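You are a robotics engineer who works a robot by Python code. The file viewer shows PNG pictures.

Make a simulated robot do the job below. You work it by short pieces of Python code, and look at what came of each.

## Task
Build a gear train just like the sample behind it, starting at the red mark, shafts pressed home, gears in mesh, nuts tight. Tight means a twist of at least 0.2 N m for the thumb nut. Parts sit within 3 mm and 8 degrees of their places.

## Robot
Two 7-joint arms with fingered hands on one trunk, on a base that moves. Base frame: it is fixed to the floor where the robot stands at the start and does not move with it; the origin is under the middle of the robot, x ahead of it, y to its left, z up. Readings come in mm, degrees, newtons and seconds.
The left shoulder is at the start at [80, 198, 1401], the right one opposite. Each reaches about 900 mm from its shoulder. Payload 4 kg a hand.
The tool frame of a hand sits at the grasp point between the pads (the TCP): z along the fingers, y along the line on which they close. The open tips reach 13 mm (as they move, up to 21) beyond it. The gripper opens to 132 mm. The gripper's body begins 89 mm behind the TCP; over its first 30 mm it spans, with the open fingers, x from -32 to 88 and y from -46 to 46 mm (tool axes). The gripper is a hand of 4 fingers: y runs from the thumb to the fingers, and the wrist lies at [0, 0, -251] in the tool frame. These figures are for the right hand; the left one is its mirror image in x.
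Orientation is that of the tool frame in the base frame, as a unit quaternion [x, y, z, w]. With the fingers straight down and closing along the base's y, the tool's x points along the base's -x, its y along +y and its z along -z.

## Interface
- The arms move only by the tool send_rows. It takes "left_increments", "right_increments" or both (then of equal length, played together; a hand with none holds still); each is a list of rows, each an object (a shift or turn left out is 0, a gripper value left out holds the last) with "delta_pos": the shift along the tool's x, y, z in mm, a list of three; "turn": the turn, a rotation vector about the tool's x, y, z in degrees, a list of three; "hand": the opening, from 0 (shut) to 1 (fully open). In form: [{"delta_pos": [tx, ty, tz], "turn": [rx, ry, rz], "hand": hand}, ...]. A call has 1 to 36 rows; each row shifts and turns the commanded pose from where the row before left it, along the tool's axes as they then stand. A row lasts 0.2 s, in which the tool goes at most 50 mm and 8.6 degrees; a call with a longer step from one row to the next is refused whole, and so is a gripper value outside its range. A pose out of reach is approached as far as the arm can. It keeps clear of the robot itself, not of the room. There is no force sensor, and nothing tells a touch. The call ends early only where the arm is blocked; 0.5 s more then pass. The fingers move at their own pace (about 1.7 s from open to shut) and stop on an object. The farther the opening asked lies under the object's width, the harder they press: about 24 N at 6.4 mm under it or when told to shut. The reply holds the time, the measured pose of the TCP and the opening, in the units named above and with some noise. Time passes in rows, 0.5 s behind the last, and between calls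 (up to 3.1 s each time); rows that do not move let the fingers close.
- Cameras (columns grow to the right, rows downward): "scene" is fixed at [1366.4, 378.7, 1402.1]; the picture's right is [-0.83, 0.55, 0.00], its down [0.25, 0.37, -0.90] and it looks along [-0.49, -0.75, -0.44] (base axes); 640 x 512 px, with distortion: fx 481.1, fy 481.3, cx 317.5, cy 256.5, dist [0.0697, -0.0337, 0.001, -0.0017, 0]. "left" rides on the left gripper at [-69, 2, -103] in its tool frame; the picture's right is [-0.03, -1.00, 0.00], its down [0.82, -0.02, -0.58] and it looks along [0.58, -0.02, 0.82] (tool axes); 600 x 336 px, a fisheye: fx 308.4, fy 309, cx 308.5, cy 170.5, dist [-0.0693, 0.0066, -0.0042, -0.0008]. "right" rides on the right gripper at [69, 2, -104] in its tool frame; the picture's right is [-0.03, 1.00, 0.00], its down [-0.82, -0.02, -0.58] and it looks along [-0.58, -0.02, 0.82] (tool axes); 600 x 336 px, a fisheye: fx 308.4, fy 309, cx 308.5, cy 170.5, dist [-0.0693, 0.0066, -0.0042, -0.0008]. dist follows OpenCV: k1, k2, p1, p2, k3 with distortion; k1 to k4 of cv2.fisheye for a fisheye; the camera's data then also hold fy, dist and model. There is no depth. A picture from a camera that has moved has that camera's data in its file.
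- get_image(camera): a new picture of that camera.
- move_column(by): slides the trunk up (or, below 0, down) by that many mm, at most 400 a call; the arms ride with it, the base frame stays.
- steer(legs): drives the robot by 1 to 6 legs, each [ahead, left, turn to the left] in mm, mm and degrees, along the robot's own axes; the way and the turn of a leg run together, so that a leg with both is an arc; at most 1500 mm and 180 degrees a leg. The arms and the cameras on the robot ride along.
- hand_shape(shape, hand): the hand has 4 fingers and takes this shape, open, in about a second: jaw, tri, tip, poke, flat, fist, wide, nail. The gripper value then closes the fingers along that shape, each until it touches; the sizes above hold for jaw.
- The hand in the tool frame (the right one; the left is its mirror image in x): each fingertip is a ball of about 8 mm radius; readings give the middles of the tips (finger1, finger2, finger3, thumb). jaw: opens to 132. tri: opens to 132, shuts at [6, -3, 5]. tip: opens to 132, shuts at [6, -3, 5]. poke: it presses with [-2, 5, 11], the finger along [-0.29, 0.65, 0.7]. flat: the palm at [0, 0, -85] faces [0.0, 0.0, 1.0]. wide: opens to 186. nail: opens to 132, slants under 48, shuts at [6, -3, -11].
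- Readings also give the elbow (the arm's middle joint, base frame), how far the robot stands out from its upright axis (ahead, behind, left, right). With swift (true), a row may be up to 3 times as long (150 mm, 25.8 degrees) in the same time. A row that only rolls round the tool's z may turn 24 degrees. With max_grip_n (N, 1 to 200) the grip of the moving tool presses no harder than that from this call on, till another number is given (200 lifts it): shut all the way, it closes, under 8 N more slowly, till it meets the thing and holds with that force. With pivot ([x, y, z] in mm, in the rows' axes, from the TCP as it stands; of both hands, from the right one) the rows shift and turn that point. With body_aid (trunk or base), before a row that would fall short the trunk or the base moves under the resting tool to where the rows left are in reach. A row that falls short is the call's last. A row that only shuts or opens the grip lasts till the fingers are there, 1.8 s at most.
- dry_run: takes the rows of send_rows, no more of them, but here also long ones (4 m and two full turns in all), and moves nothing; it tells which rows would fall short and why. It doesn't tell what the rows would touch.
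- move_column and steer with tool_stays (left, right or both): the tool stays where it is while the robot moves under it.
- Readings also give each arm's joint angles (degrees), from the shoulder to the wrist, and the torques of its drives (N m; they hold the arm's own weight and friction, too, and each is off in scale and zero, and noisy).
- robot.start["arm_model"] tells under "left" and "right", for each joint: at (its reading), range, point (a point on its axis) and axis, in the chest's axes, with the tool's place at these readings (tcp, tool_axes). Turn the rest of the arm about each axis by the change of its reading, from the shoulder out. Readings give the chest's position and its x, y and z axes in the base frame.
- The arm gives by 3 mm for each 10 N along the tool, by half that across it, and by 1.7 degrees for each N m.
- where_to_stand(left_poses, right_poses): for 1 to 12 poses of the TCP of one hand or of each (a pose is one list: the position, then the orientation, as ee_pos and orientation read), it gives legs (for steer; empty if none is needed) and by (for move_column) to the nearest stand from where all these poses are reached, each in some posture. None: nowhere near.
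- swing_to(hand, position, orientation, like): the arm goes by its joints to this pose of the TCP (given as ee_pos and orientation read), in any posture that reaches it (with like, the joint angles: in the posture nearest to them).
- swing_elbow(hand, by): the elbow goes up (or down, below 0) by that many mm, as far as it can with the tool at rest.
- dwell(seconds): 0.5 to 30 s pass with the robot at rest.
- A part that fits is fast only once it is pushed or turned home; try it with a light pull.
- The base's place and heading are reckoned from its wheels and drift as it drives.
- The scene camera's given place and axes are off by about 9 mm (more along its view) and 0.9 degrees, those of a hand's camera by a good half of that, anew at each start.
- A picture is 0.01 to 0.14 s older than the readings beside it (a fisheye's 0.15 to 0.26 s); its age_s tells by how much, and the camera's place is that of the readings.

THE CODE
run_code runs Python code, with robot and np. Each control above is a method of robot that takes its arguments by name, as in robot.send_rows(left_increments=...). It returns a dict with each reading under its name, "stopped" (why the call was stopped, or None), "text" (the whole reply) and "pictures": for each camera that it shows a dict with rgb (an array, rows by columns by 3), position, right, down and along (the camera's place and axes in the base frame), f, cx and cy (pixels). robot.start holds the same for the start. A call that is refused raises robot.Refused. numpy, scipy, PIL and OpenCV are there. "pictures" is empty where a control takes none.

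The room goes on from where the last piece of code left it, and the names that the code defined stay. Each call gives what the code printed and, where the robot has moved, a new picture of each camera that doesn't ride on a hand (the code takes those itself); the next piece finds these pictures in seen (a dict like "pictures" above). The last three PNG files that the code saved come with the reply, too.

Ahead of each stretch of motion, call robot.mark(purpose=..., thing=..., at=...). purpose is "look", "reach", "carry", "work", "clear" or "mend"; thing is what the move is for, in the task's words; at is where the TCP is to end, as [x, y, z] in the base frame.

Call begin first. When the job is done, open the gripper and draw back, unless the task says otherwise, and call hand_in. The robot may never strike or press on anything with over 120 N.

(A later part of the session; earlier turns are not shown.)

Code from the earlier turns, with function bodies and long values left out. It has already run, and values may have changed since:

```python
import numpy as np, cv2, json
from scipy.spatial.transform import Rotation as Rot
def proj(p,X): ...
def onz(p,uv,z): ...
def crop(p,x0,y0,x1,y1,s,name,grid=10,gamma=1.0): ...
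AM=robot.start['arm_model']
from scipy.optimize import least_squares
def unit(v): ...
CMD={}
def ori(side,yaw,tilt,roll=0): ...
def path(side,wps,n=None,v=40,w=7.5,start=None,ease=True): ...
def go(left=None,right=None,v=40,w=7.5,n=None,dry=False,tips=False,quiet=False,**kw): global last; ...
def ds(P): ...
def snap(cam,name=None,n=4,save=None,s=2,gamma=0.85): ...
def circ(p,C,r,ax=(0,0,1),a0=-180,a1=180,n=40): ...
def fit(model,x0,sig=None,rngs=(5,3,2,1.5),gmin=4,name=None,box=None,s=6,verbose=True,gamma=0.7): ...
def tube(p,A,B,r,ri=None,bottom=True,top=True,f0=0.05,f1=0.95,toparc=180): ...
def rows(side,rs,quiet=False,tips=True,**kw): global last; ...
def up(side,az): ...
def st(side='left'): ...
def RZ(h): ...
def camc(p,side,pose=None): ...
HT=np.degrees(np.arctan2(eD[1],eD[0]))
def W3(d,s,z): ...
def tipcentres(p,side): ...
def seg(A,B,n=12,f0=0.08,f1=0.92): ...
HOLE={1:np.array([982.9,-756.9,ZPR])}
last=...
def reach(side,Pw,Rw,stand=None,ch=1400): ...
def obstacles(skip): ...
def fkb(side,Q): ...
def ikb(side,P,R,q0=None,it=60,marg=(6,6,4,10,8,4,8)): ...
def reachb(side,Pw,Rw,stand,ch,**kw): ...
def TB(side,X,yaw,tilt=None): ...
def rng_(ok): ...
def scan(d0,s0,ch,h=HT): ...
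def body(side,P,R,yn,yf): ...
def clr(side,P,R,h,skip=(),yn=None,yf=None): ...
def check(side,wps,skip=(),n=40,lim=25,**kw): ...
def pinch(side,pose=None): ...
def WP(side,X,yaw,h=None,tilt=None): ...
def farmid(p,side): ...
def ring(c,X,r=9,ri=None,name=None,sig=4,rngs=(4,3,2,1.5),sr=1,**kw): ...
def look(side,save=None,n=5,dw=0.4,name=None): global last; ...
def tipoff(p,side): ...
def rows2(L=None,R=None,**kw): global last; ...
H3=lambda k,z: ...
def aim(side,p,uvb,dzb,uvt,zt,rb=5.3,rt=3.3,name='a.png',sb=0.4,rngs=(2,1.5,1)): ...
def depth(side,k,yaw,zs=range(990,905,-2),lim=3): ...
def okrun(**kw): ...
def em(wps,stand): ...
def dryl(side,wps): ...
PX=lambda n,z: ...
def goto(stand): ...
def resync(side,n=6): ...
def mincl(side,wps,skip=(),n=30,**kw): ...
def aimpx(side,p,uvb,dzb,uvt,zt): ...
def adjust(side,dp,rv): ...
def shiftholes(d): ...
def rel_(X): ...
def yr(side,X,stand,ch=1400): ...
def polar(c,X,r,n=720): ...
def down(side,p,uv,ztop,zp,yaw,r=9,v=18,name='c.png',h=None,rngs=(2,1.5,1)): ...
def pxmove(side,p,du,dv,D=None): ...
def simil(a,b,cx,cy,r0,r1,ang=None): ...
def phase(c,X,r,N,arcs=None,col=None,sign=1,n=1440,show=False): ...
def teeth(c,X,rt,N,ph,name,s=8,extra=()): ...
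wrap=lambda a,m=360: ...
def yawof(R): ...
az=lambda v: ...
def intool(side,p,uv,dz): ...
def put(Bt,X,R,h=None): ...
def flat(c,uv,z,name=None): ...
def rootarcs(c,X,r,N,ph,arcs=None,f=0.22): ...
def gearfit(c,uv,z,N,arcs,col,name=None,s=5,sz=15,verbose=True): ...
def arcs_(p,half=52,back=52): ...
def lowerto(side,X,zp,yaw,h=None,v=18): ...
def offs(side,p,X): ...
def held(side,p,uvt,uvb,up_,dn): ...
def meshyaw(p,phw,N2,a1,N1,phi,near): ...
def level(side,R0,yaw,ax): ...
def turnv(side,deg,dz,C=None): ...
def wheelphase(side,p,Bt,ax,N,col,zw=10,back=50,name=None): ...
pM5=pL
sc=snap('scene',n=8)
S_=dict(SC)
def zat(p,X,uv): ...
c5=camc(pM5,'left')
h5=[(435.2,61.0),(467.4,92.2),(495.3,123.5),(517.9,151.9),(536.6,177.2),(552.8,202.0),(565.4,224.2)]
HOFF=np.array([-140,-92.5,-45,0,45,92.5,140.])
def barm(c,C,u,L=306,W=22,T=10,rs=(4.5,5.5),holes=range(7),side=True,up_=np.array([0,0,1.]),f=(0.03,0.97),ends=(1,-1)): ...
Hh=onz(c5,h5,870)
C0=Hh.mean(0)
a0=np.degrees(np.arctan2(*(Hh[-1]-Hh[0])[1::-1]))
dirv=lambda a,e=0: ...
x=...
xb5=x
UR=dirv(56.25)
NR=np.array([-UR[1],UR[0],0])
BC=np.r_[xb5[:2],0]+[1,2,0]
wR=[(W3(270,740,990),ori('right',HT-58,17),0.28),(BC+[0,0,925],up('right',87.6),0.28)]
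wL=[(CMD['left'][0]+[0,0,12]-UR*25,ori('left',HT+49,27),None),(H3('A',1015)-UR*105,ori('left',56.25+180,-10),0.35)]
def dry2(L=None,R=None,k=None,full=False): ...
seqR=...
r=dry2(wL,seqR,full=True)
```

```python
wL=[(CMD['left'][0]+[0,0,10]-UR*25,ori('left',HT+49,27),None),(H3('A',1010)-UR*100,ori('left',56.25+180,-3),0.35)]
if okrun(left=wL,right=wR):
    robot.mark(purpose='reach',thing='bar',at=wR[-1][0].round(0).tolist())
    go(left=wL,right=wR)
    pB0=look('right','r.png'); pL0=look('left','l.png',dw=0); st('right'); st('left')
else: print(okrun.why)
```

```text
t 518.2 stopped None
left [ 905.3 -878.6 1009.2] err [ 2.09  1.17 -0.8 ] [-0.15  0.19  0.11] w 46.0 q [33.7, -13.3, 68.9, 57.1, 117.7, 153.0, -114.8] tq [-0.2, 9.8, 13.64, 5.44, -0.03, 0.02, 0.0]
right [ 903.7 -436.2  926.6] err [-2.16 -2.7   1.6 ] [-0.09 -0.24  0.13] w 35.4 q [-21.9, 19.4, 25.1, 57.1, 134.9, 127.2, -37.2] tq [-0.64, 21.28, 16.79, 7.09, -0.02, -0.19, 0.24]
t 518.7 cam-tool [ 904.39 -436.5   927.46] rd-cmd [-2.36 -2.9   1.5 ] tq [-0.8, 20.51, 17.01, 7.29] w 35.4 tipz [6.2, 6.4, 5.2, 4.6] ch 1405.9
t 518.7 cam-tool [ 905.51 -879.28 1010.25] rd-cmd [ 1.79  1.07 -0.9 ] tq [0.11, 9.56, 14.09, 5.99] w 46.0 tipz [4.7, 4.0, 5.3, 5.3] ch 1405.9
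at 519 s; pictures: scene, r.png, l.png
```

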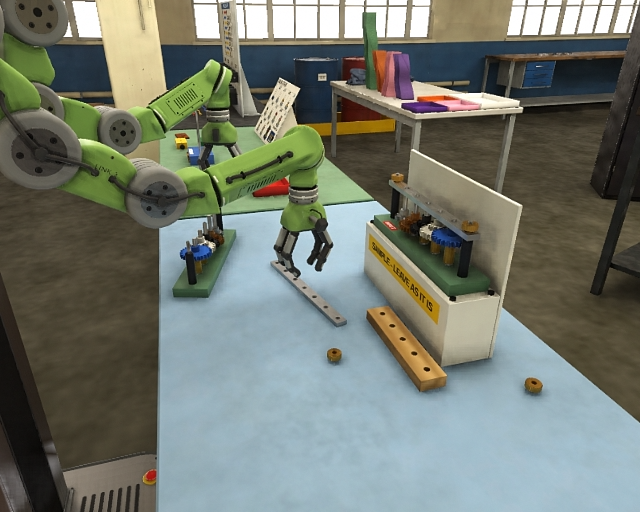

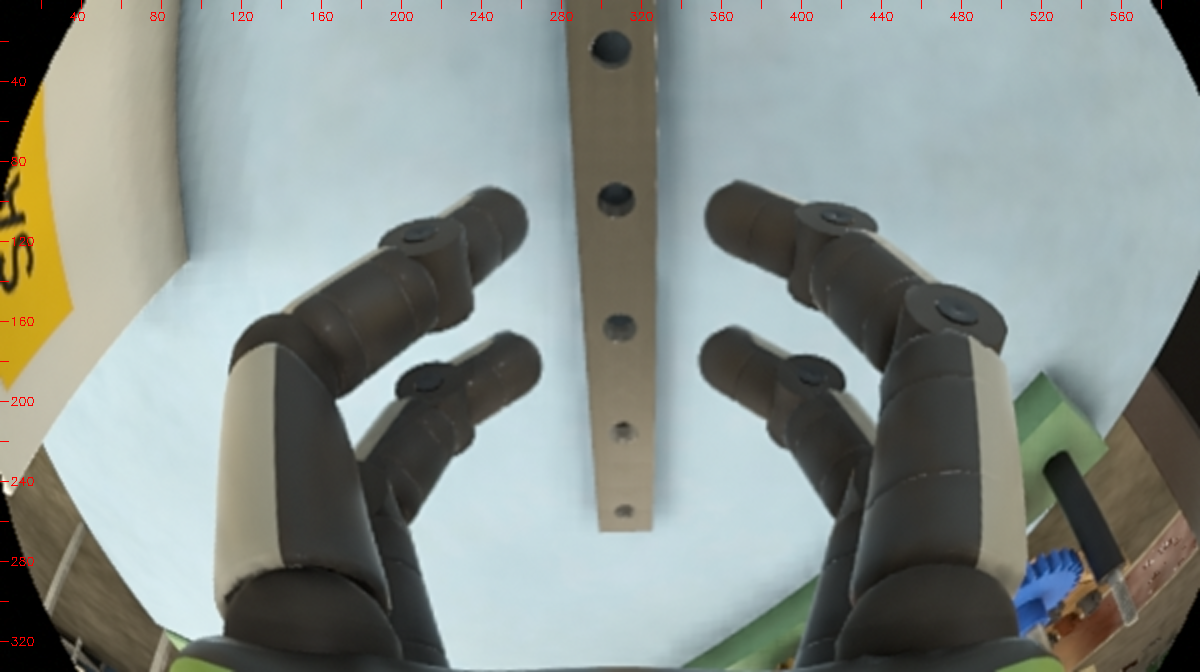

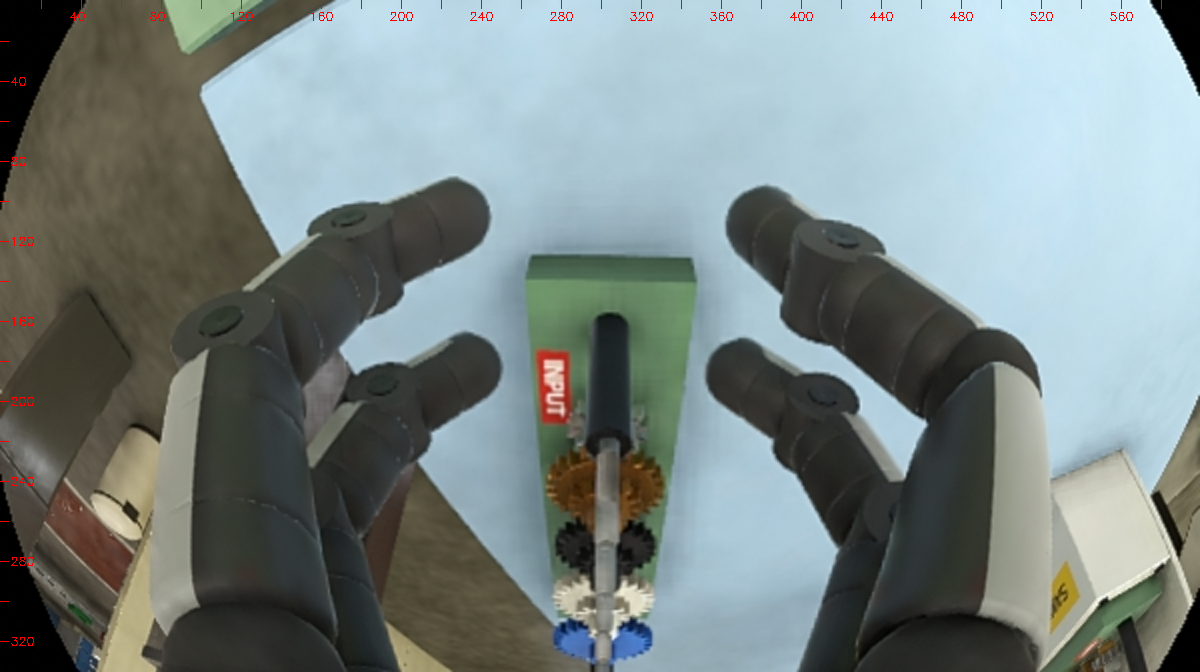

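```python
cB=camc(pB0,'right')
hb=[(305.6,24.3),(307.8,99.6),(309.8,163.8),(311.3,216),(312.2,255.6)]
Hh=onz(cB,hb,870); print(Hh,np.linalg.norm(np.diff(Hh,axis=0),axis=1))
def mB(c,x,holes=(0,1,2,3,4),f=(0.01,0.64)):
    return barm(c,x[:3],dirv(x[3],x[4]),x[5],x[6],10,(x[7],x[8]),holes=holes,side=False,f=f,ends=(-1,))
x=fit(lambda x:mB(cB,x),[*Hh[1],87.6,0,308,23,4.5,5,],[3,3,5,2,1,5,2,1,1],name='a.png',s=3,rngs=(3,2,1.5,1)); xB0=x
P,R=CMD['right']; print('bar in tool',R.T@(x[:3]-P),'tips',pB0['tips'])
T=tipcentres(pB0,'right'); print(T, proj(cB,P+pB0['tips']@R.T))
s1=snap('scene',n=8); crop(s1,305,295,355,335,18,'b.png'); crop(pB0,275,0,340,120,8,'c.png',gamma=0.7)
```

```text
[[ 907.47 -386.48  870.  ]
 [ 905.67 -430.85  870.  ]
 [ 903.98 -475.18  870.  ]
 [ 902.16 -521.38  870.  ]
 [ 900.14 -568.14  870.  ]] [44.4  44.37 46.24 46.8 ]
fit [ 905.45 -431.82  867.72   87.71    0.4   310.2    23.91    4.27    5.4 ] sd [0.07 0.25 0.69 0.05 0.26 1.19 0.14 0.26 0.08] rms 0.23
bar in tool [ 1.66 -0.48 57.28] tips [[ 17.3  26.6   6.2]
 [-18.2  26.2   6.4]
 [-17.3 -25.6   5.2]
 [ 17.9 -25.7   4.6]]
[[371.3  109.06]
 [366.03 180.08]
 [253.33 182.76]
 [243.85 112.42]] [[371.44 110.64]
 [364.45 178.96]
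 [255.26 181.13]
 [245.14 113.7 ]]
at 519 s; pictures: a.png, b.png, c.png
```

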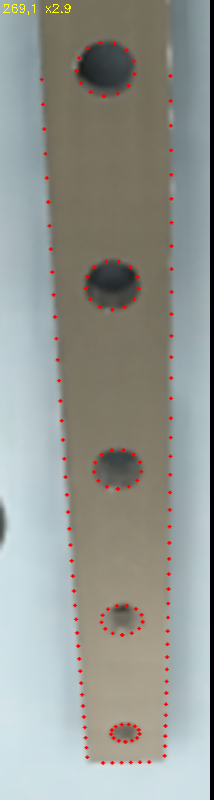

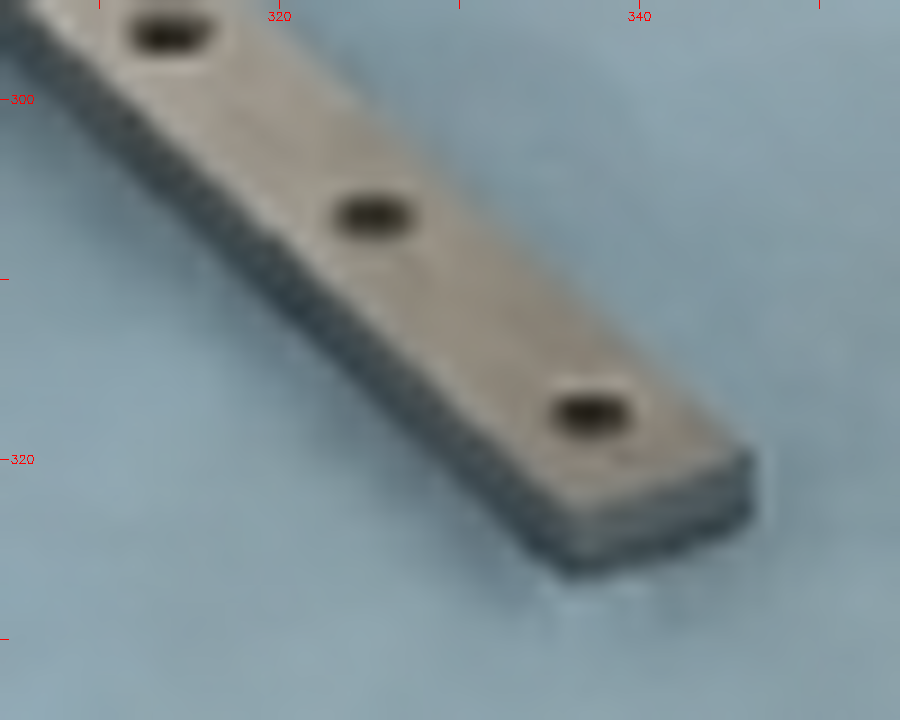

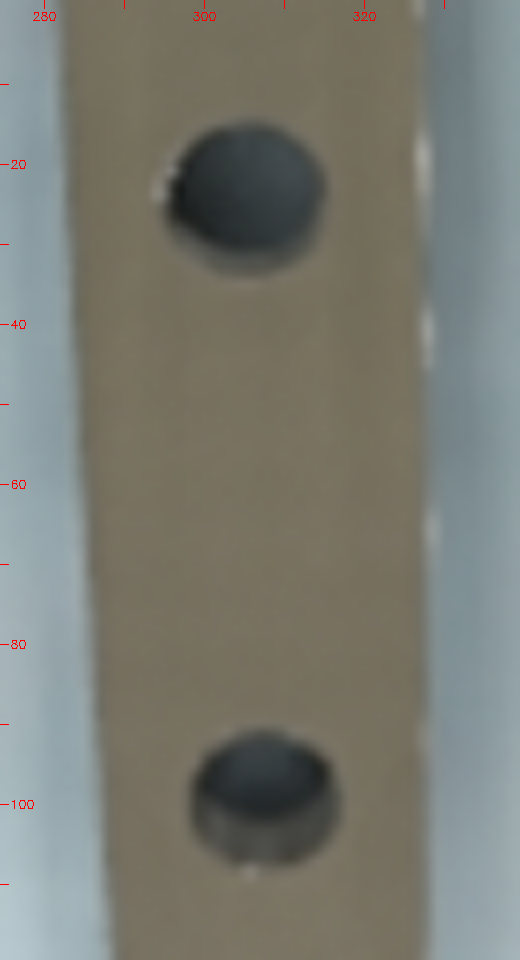

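```python
BC=np.r_[xB0[:2],0]; RB=up('right',87.7)
robot.mark(purpose='reach',thing='bar',at=(BC+[0,0,873]).round(0).tolist())
go(right=[(BC+[0,0,895],RB,0.27),(BC+[0,0,876],RB)],v=18)
pB1=look('right','r.png'); st('right'); cB=camc(pB1,'right')
x=fit(lambda x:mB(cB,x,f=(0.01,0.6),holes=(0,1,2,3)),xB0,[3,3,5,2,1,0.3,0.3,.3,.3],name='a.png',s=3,rngs=(3,2,1.5,1)); xB1=x
P,R=CMD['right']; print('bar in tool',R.T@(x[:3]-P))
```

```text
t 520.0 stopped None
right [ 905.9 -434.1  876. ] err [ 0.45 -2.28  0.  ] [-0.09 -0.24  0.03] w 35.3 q [-21.7, 21.8, 17.8, 54.3, 141.7, 115.4, -30.6] tq [-0.56, 20.47, 16.64, 7.52, -0.04, -0.12, 0.22]
t 520.5 cam-tool [ 904.87 -433.53  875.05] rd-cmd [ 0.45 -2.28  0.  ] tq [-0.79, 20.63, 16.48, 7.38] w 35.3 tipz [6.2, 6.4, 5.2, 4.6] ch 1405.9
fit [ 904.09 -432.47  869.36   87.8     0.45  310.2    23.93    4.35    5.49] sd [0.08 0.54 0.81 0.06 0.23 0.21 0.14 0.15 0.09] rms 0.22
bar in tool [-0.7  -1.33  6.64]
at 521 s; pictures: scene, r.png, a.png
```

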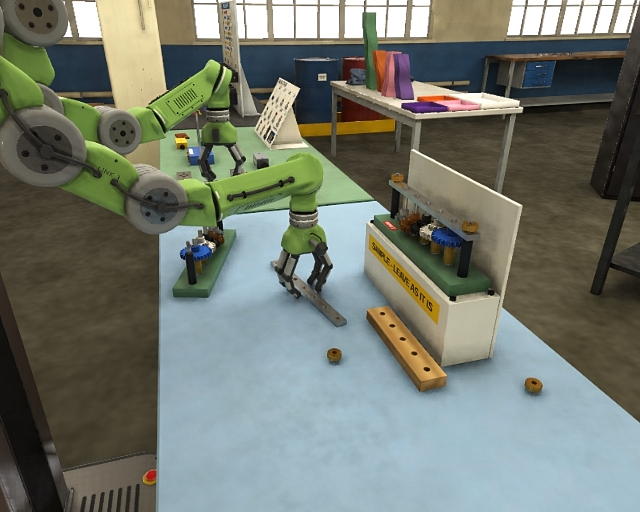

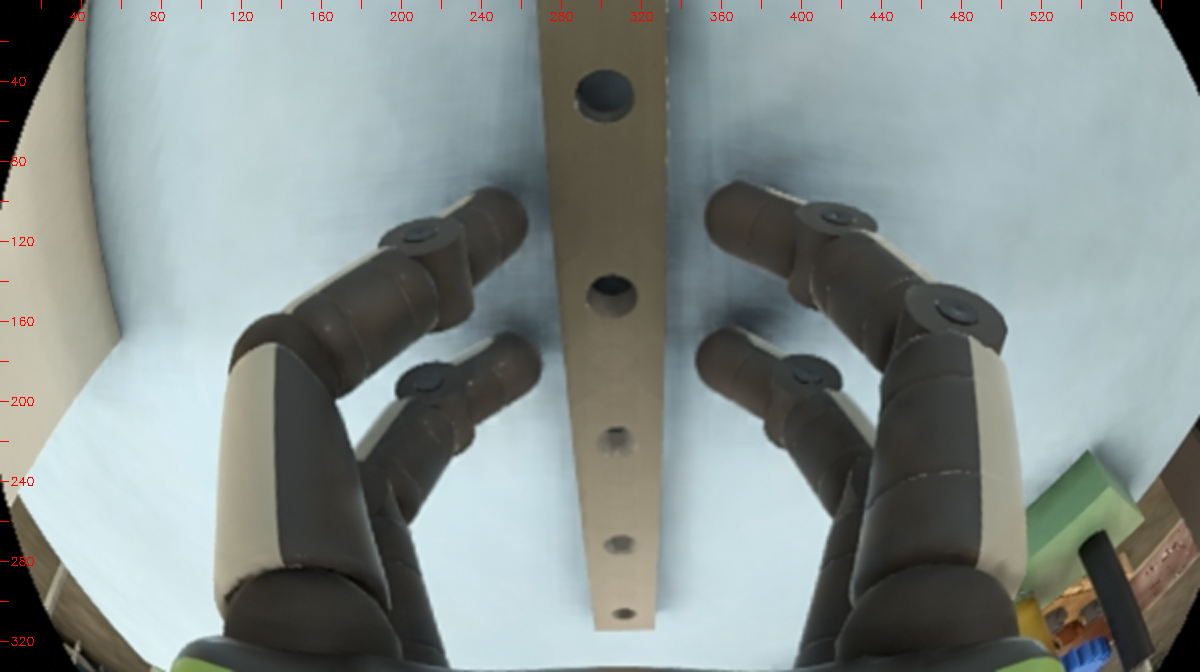

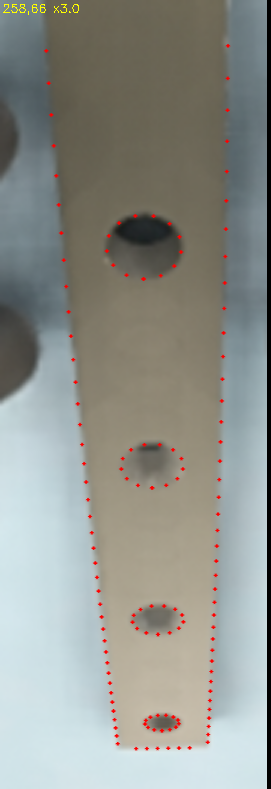

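```python
P,R=CMD['right']; d=R@np.array([-0.5,-1.1,2.4])
rows('right',[(d*0.6,None),(d*0.4,None),(None,None)],quiet=True); st('right')
rows('right',[(None,0.0)],max_grip_n=24)
pB2=look('right','r.png'); st('right'); cB=camc(pB2,'right')
x=fit(lambda x:mB(cB,x,f=(0.01,0.36),holes=(0,1,2,3,4)),xB1,[3,3,5,2,1,0.3,0.1,.3,.3],name='a.png',s=3,rngs=(3,2,1.5,1)); xB2=x
P,R=CMD['right']; print('bar in tool',R.T@(x[:3]-P))
```

```text
t 521.2 cam-tool [ 904.79 -434.6   874.63] rd-cmd [ 0.67 -2.42  0.9 ] tq [-0.53, 21.23, 15.53, 6.58] w 35.3 tipz [6.2, 6.4, 5.2, 4.6] ch 1406.0
t 522.7 stopped None
right [ 904.2 -434.2  875.2] err [-0.13 -1.92  1.6 ] [-0.09 -0.24  0.03] w 20.2 q [-21.8, 22.2, 17.3, 53.9, 142.0, 114.7, -30.2] tq [-0.72, 21.19, 16.62, 7.57, 0.01, -0.22, 0.27]
  tips tip [[18.4, 15.8, 4.9], [-17.5, 15.4, 4.6], [-17.5, -17.2, 4.2], [18.2, -16.7, 5.2]]
t 523.2 cam-tool [ 905.26 -435.74  873.42] rd-cmd [-0.13 -1.92  1.6 ] tq [-0.74, 21.78, 16.96, 7.51] w 20.2 tipz [4.9, 4.6, 4.2, 5.2] ch 1405.9
fit [ 903.77 -432.09  869.03   87.47    0.38  310.19   23.94    4.42    5.54] sd [0.07 0.19 0.41 0.05 0.16 0.21 0.06 0.16 0.06] rms 0.21
bar in tool [ 0.17 -0.56  4.57]
at 523 s; pictures: scene, r.png, a.png
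```

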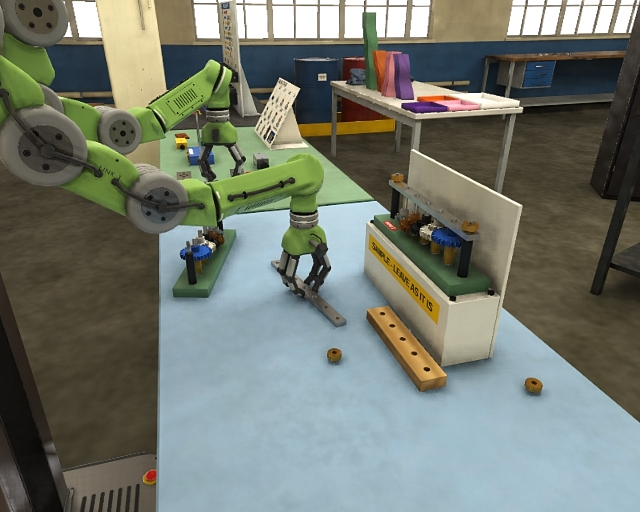

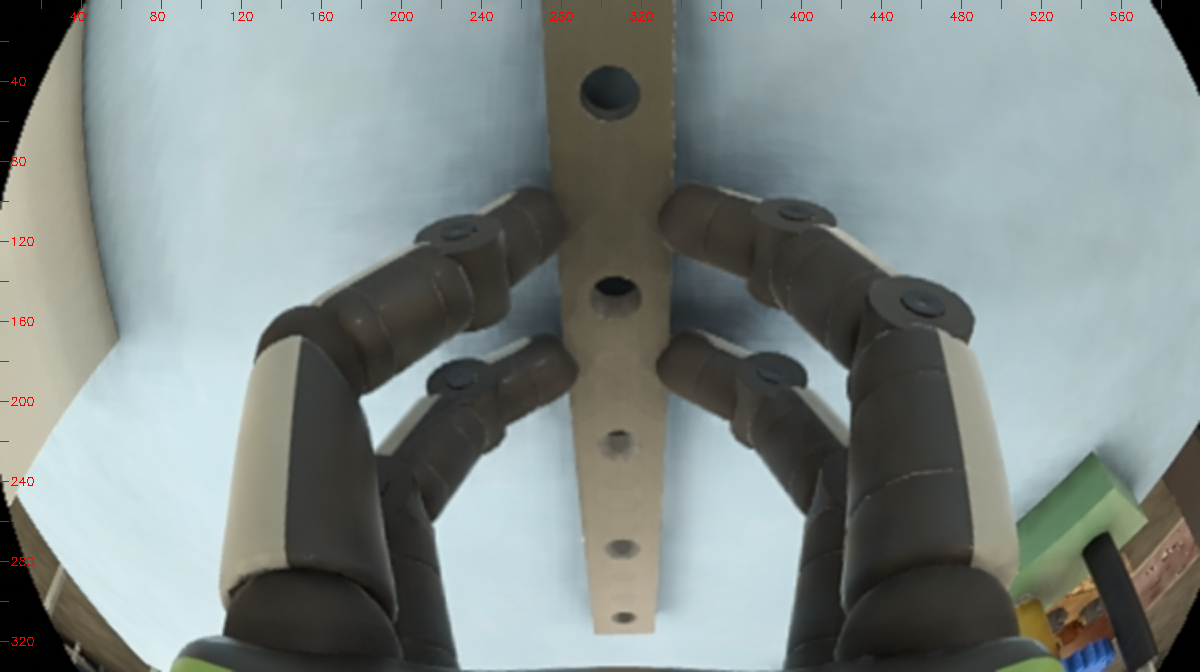

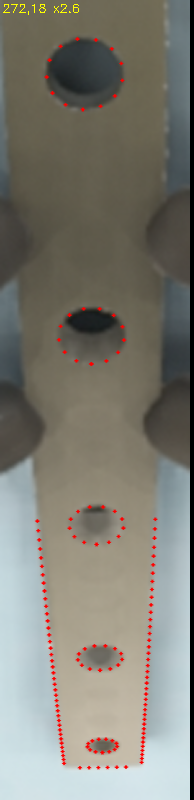

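```python
robot.mark(purpose='carry',thing='bar',at=H3(3,968).round(0).tolist())
rows('right',[([0,0,3],None),([0,0,6],None),([0,0,8],None),([0,0,7],None)])
pB3=look('right','r.png'); st('right'); cB=camc(pB3,'right')
x=fit(lambda x:mB(cB,x,f=(0.01,0.36),holes=(0,1,2,3,4)),xB2+np.r_[0,0,23,np.zeros(6)],[3,3,5,2,1,0.3,0.1,.3,.3],name='a.png',s=3,rngs=(5,3,2,1.5,1)); xB3=x
P,R=CMD['right']; print('bar in tool',R.T@(x[:3]-P))
```

```text
t 524.4 stopped None
right [ 905.3 -433.7  897.6] err [ 0.97 -1.42  0.  ] [-0.09 -0.24  0.03] w 20.2 q [-21.8, 20.4, 21.1, 56.0, 138.7, 120.7, -33.5] tq [-0.91, 22.68, 17.36, 7.65, -0.03, -0.25, 0.25]
  tips tip [[18.4, 15.8, 4.9], [-17.5, 15.4, 4.6], [-17.5, -17.2, 4.2], [18.2, -16.7, 5.2]]
t 524.9 cam-tool [ 904.59 -433.47  898.27] rd-cmd [ 0.87 -1.52 -0.1 ] tq [-0.71, 22.49, 17.5, 7.73] w 20.2 tipz [4.9, 4.6, 4.2, 5.2] ch 1405.9
fit [ 903.71 -432.29  892.88   87.51    0.25  310.2    23.93    4.45    5.64] sd [0.08 0.22 0.43 0.05 0.16 0.21 0.06 0.16 0.07] rms 0.20
bar in tool [-0.04 -0.61  4.72]
at 525 s; pictures: scene, r.png, a.png
```

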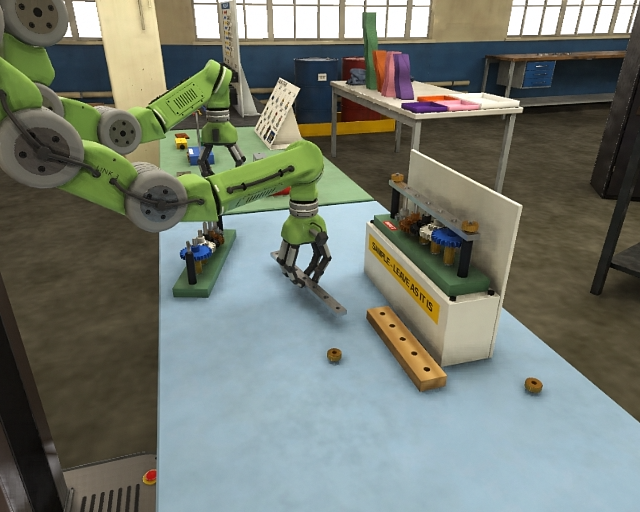

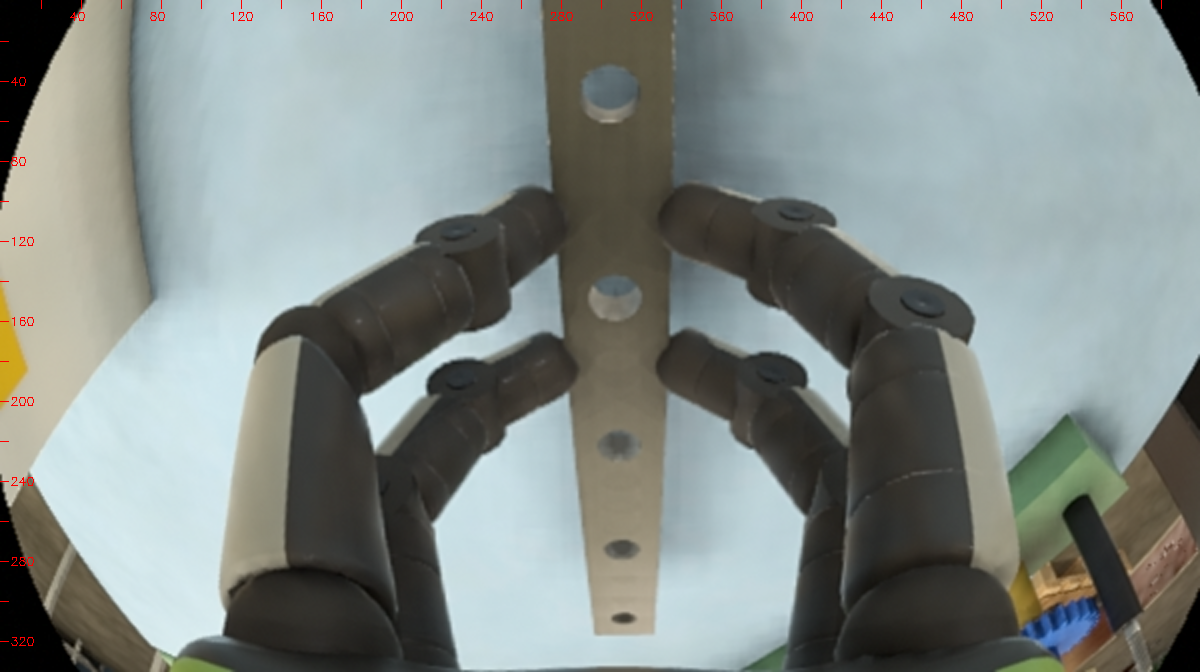

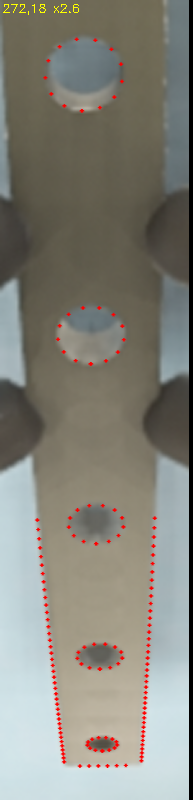

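```python
P0=CMD['right'][0]; T3=H3(3,1012)+[-1.5,1.5,0]; RP=up('right',56.45)
w=[(P0+(T3-P0)*np.array([.12,.12,.55]),up('right',84)),(P0+(T3-P0)*np.array([.55,.55,1.03]),up('right',69)),(T3,RP)]
pa=path('right',w,v=30); 
for t in np.linspace(0,pa['T'][-1],12):
    P=pa['fp'](t); R=pa['fr'](t).as_matrix(); print([round(float((P+R[:,0]*e-HOLE[3])@NR)) for e in (-155,155)],round(P[2]-14.7),end='; ')
if okrun(right=w,v=30):
    go(right=w,v=30)
    pB4=look('right','r.png'); pL4=look('left','l.png',dw=0); st('right'); st('left')
else: print(okrun.why)
```

```text
[167, 329] 883; [160, 315] 913; [151, 298] 938; [140, 274] 957; [127, 244] 974; [110, 210] 988; [92, 175] 998; [75, 140] 1001; [57, 107] 1001; [39, 73] 1000; [21, 38] 999; [2, 3] 997; t 528.1 stopped None
right [1034.4 -679.1 1014.4] err [-0.65 -0.38  2.4 ] [0.   0.   0.17] w 20.2 q [-54.5, 12.3, 36.3, 68.9, 108.3, 161.1, 0.0] tq [-0.92, 20.39, 17.35, 7.57, 0.03, -0.18, 0.25]
t 528.6 cam-tool [1035.51 -679.8  1014.66] rd-cmd [-0.65 -0.58  2.4 ] tq [-0.69, 19.99, 17.83, 7.35] w 20.2 tipz [4.9, 4.6, 4.2, 5.2] ch 1406.8
t 528.6 cam-tool [ 905.9  -878.87 1010.25] rd-cmd [ 2.99  1.47 -1.  ] tq [0.06, 9.8, 13.97, 5.59] w 46.0 tipz [4.7, 4.0, 5.3, 5.3] ch 1406.8
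at 529 s; pictures: scene, r.png, l.png
```

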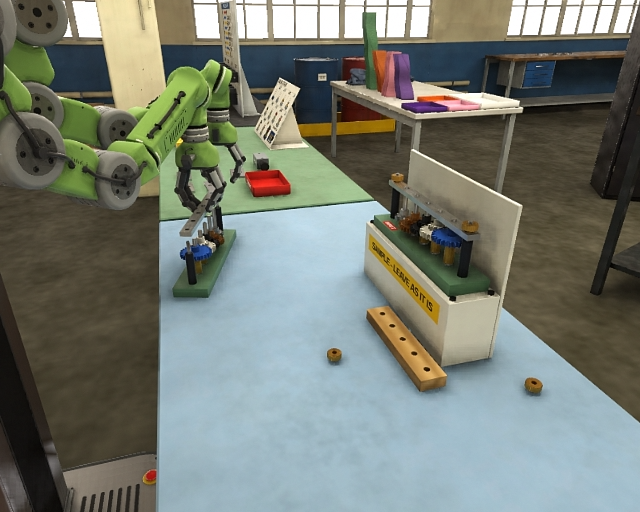

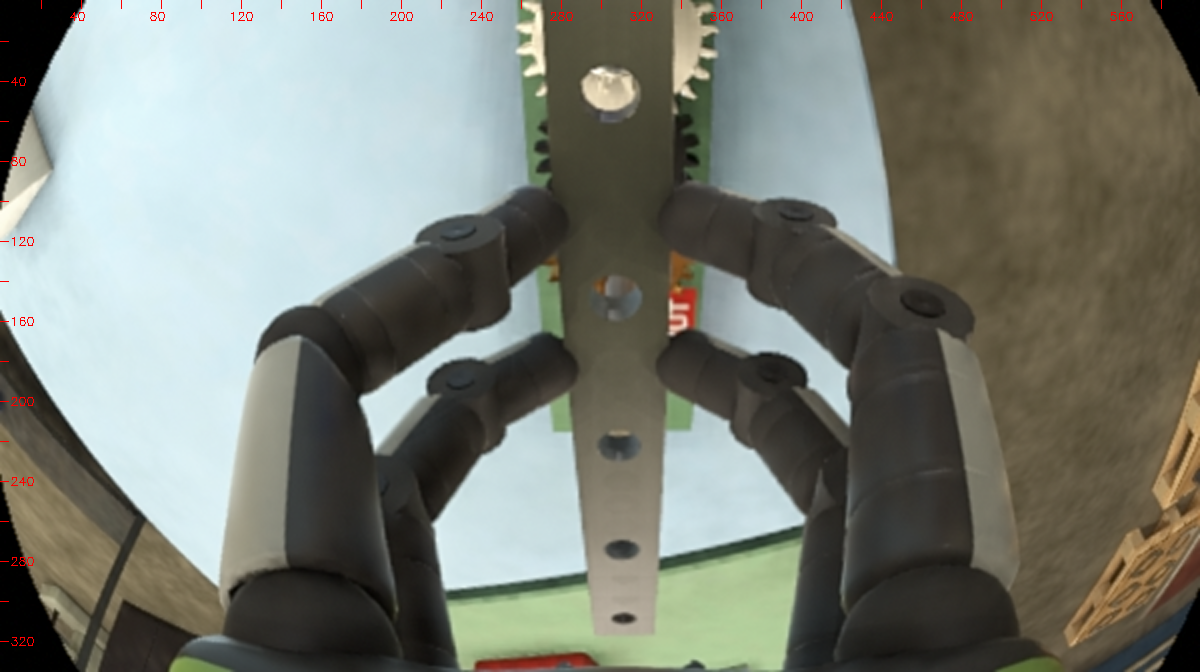

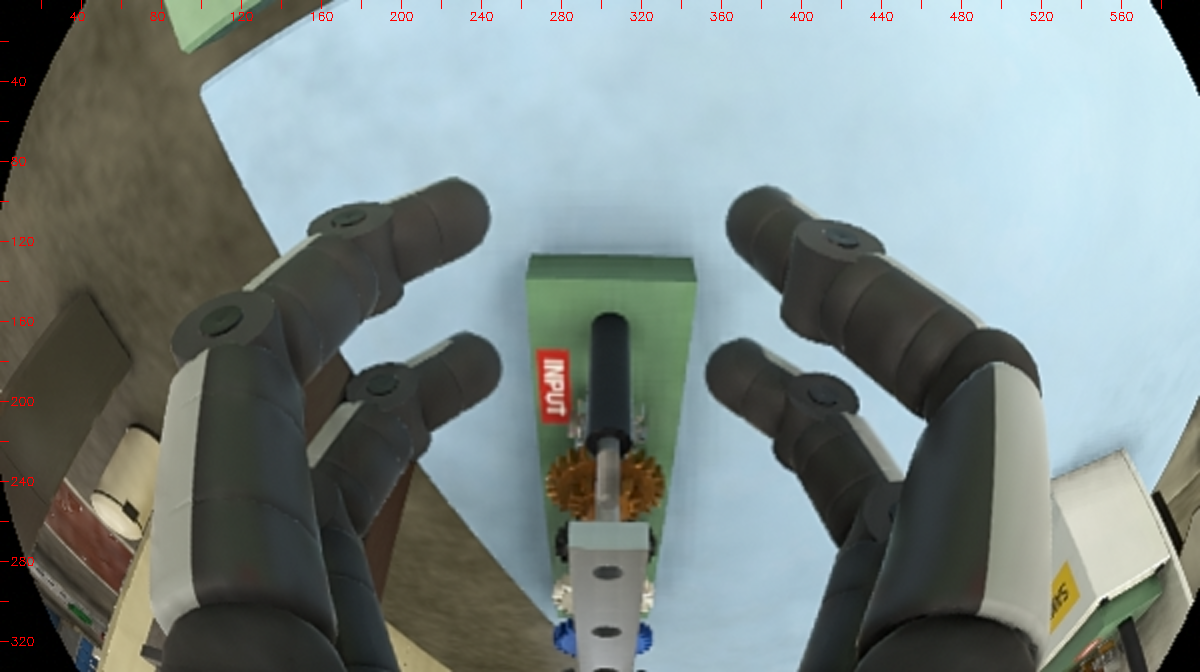

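```python
s2=snap('scene',n=10)
crop(s2,170,195,230,265,14,'a.png',gamma=0.8)
crop(pB4,250,0,370,225,4.5,'b.png',gamma=0.8)
crop(pL4,270,150,340,336,5.5,'c.png',gamma=0.8)
```

```text
at 529 s; pictures: a.png, b.png, c.png
```

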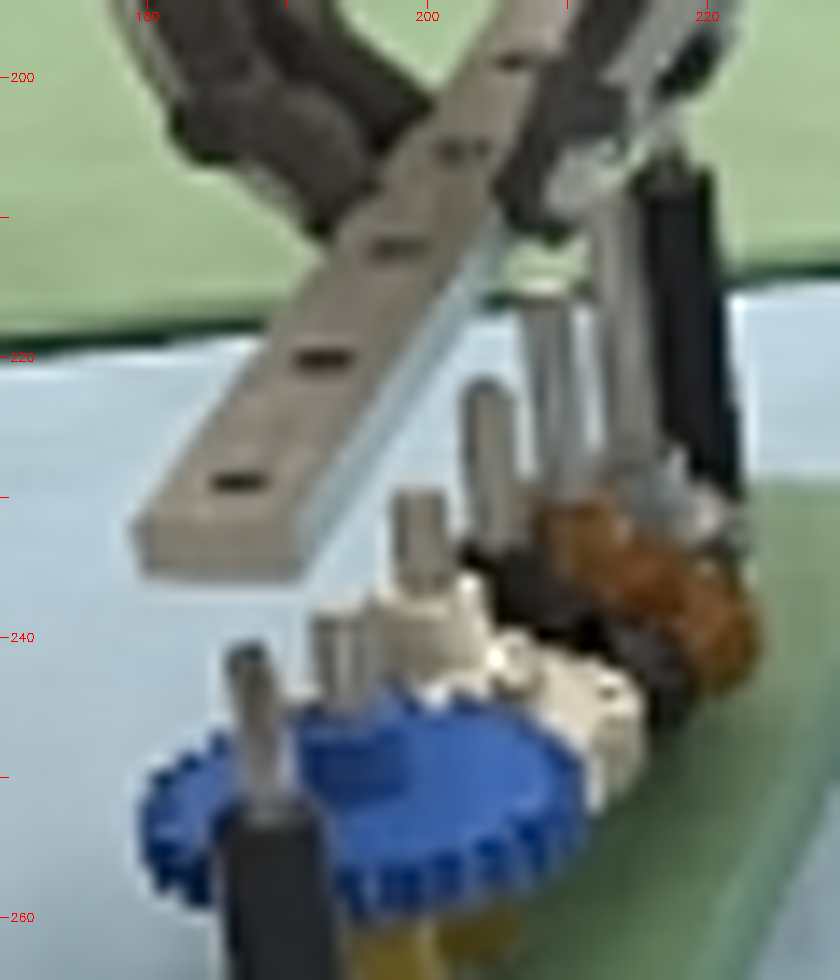

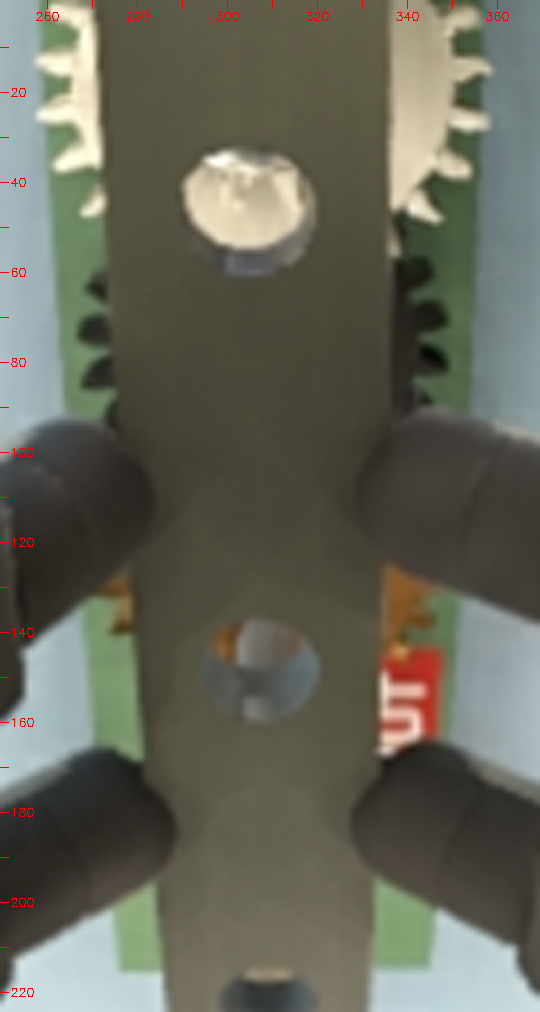

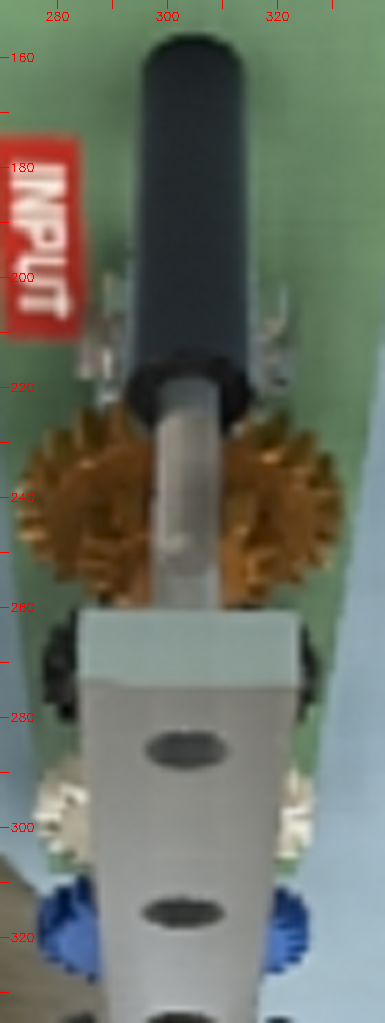

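```python
cB=camc(pB4,'right'); P,R=CMD['right']
x=fit(lambda x:mB(cB,x,f=(0.01,0.36),holes=(0,1,2,3,4)),np.r_[P+R@[0,-.6,4.7],56.25,xB3[4:]],[3,3,5,2,1,0.3,0.1,.3,.3],rngs=(3,2,1.5,1)); xB4=x; print('bar in tool',R.T@(x[:3]-P))
ub=dirv(x[3]); nb=np.array([-ub[1],ub[0],0]); rb=lambda X:(round(float((X-xB4[:3])@ub),2),round(float((X-xB4[:3])@nb),2),round(float(X[2]),1))
Xg,ph=gearfit(cB,(307.8,19),925,24,[(55,125),(235,305)],None,name='a.png') if False else (None,None)
# tooth tips of the white wheel
tt=[(257.6,13.2),(257.6,25.0),(261.3,36.6),(267.6,47.0),(355.6,2.5),(358.3,14.5),(357.8,26.5),(354.0,38.0),(347.2,48.0)]
def cfit(c,tt,r,X0):
    f=lambda x:np.linalg.norm(onz(c,tt,x[2])[:,:2]-x[:2],axis=1)-r
    o=least_squares(f,X0); return o.x,o.fun
Xw,fu=cfit(cB,tt,32.5,onz(cB,(307.8,19),925)); print('white',rb(Xw),fu)
for uv in [(276.2,214.6),(344.8,214.3),(259.3,30),(357,30),(262.8,80),(354.8,80)]: print(uv,rb(onz(cB,uv,879)))
cL=camc(pL4,'left')
xa=fit(lambda x:tube(cL,np.r_[x[:2],x[2]-72],x[:3],x[3],top=False,bottom=True)+[(cL,circ(cL,x[:3],x[3],a0=-110,a1=110))],[*HOLE['A'][:2],953,8],[4,4,4,1],name='b.png',s=4)
XA=np.r_[xa[:2],xa[2]+28.5]; print('stud tip px',proj(cL,XA))
def mL(x):
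    C=x[:3]; u=dirv(x[3],x[4]); n=unit(np.cross([0,0,1],u)); E=C-u*15
    o=[(cL,seg(E+sg*n*12,E+sg*n*12+u*95,20)) for sg in (1,-1)]+[(cL,seg(E-n*12-[0,0,t],E+n*12-[0,0,t],8,.2,.8)) for t in (0,10)]
    return o+[(cL,circ(cL,C,4.4,n=14)),(cL,circ(cL,C+u*47.5,5.5,n=14))]
xl=fit(mL,[*onz(cL,(303.5,286),1010),56.25,0],[4,4,4,2,1],name='c.png',s=5); print('hole A - stud A: along %.2f lat %.2f dz %.1f'%((xl[:3]-XA)@UR,(xl[:3]-XA)@NR,xl[2]-XA[2]))
S_['rgb']=s2['rgb']; S_.pop('fl',None)
for k,hu,su,zt in (('B',(186.4,228.9),(187.3,241.2),981),(5,(192.7,220.1),(193.9,238.7),969),(4,(197.8,212.1),(199.4,229.8),969),(3,(202.6,205.3),(204.2,222.3),969)):
    Xs=onz(S_,su,zt); q=zat(S_,Xs,hu); print(k,Xs,'cross-view offset',(q-Xs)@NR,'dz',q[2]-zt)
```

```text
fit [1034.43 -678.62 1006.76   56.2     0.04  310.2    23.93    4.46    5.63] sd [0.14 0.18 0.42 0.05 0.17 0.21 0.06 0.15 0.07] rms 0.20
bar in tool [-0.26 -0.57  5.24]
white (46.5, -1.15, 922.1) [-0.03  0.06 -0.09  0.06  0.06 -0.06 -0.02  0.02 -0.  ]
(276.2, 214.6) (-159.67, 37.56, 879.0)
(344.8, 214.3) (-160.81, -36.97, 879.0)
(259.3, 30) (33.87, 37.35, 879.0)
(357, 30) (32.33, -39.42, 879.0)
(262.8, 80) (-9.52, 37.36, 879.0)
(354.8, 80) (-11.02, -38.8, 879.0)
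fit [ 957.89 -795.48  951.7     8.46] sd [0.59 0.87 1.15 0.14] rms 0.31
stud tip px [303.47 251.26]
fit [ 956.98 -796.47 1009.41   56.44   -0.32] sd [0.63 0.95 0.68 0.21 0.31] rms 0.21
hole A - stud A: along -1.32 lat 0.21 dz 29.2
B [1112.32 -562.03  981.  ] cross-view offset 1.1461028071836832 dz 28.188536747184344
5 [1087.85 -594.57  969.  ] cross-view offset 1.8896434388331156 dz 44.00221144678267
4 [1059.84 -637.36  969.  ] cross-view offset 0.7133871949245786 dz 43.45567074386258
3 [1033.94 -676.19  969.  ] cross-view offset 0.38770885398631594 dz 43.05140766184468
at 529 s; pictures: b.png, c.png
```

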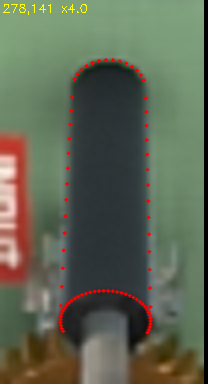

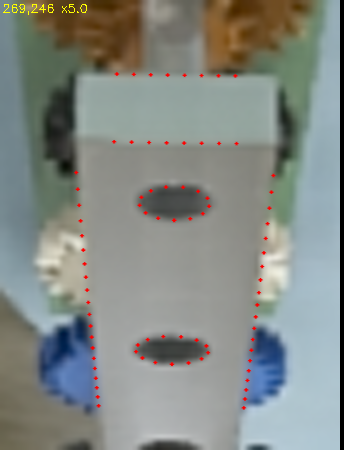

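```python
P,R=CMD['right']; P1=P+UR*1.4-NR*0.8; R1=RZ(-0.33)@R
go(right=[(P1+[0,0,-14],R1)],v=8)
def barlook(names=('a.png','b.png','c.png')):
    global pBn,pLn,sn
    pBn=look('right'); pLn=look('left',dw=0); sn=snap('scene',n=10); st('right')
    crop(sn,170,200,230,270,14,names[0],gamma=0.8); crop(pBn,245,0,375,225,4.5,names[1],gamma=0.8); crop(pLn,270,190,340,336,7,names[2],gamma=0.8)
barlook()
```

```text
t 529.7 stopped None
right [1036.2 -679.  1000. ] err [-0.29 -1.    2.  ] [ 0.05 -0.1   0.09] w 20.2 q [-54.5, 12.7, 32.7, 70.2, 113.5, 155.5, 5.7] tq [-0.65, 20.76, 17.63, 7.71, 0.0, -0.24, 0.25]
t 530.2 cam-tool [1036.44 -679.41 1001.02] rd-cmd [-0.49 -1.1   2.3 ] tq [-0.77, 20.21, 17.55, 7.47] w 20.2 tipz [4.9, 4.6, 4.2, 5.2] ch 1408.9
at 530 s; pictures: scene, a.png, b.png, c.png
```

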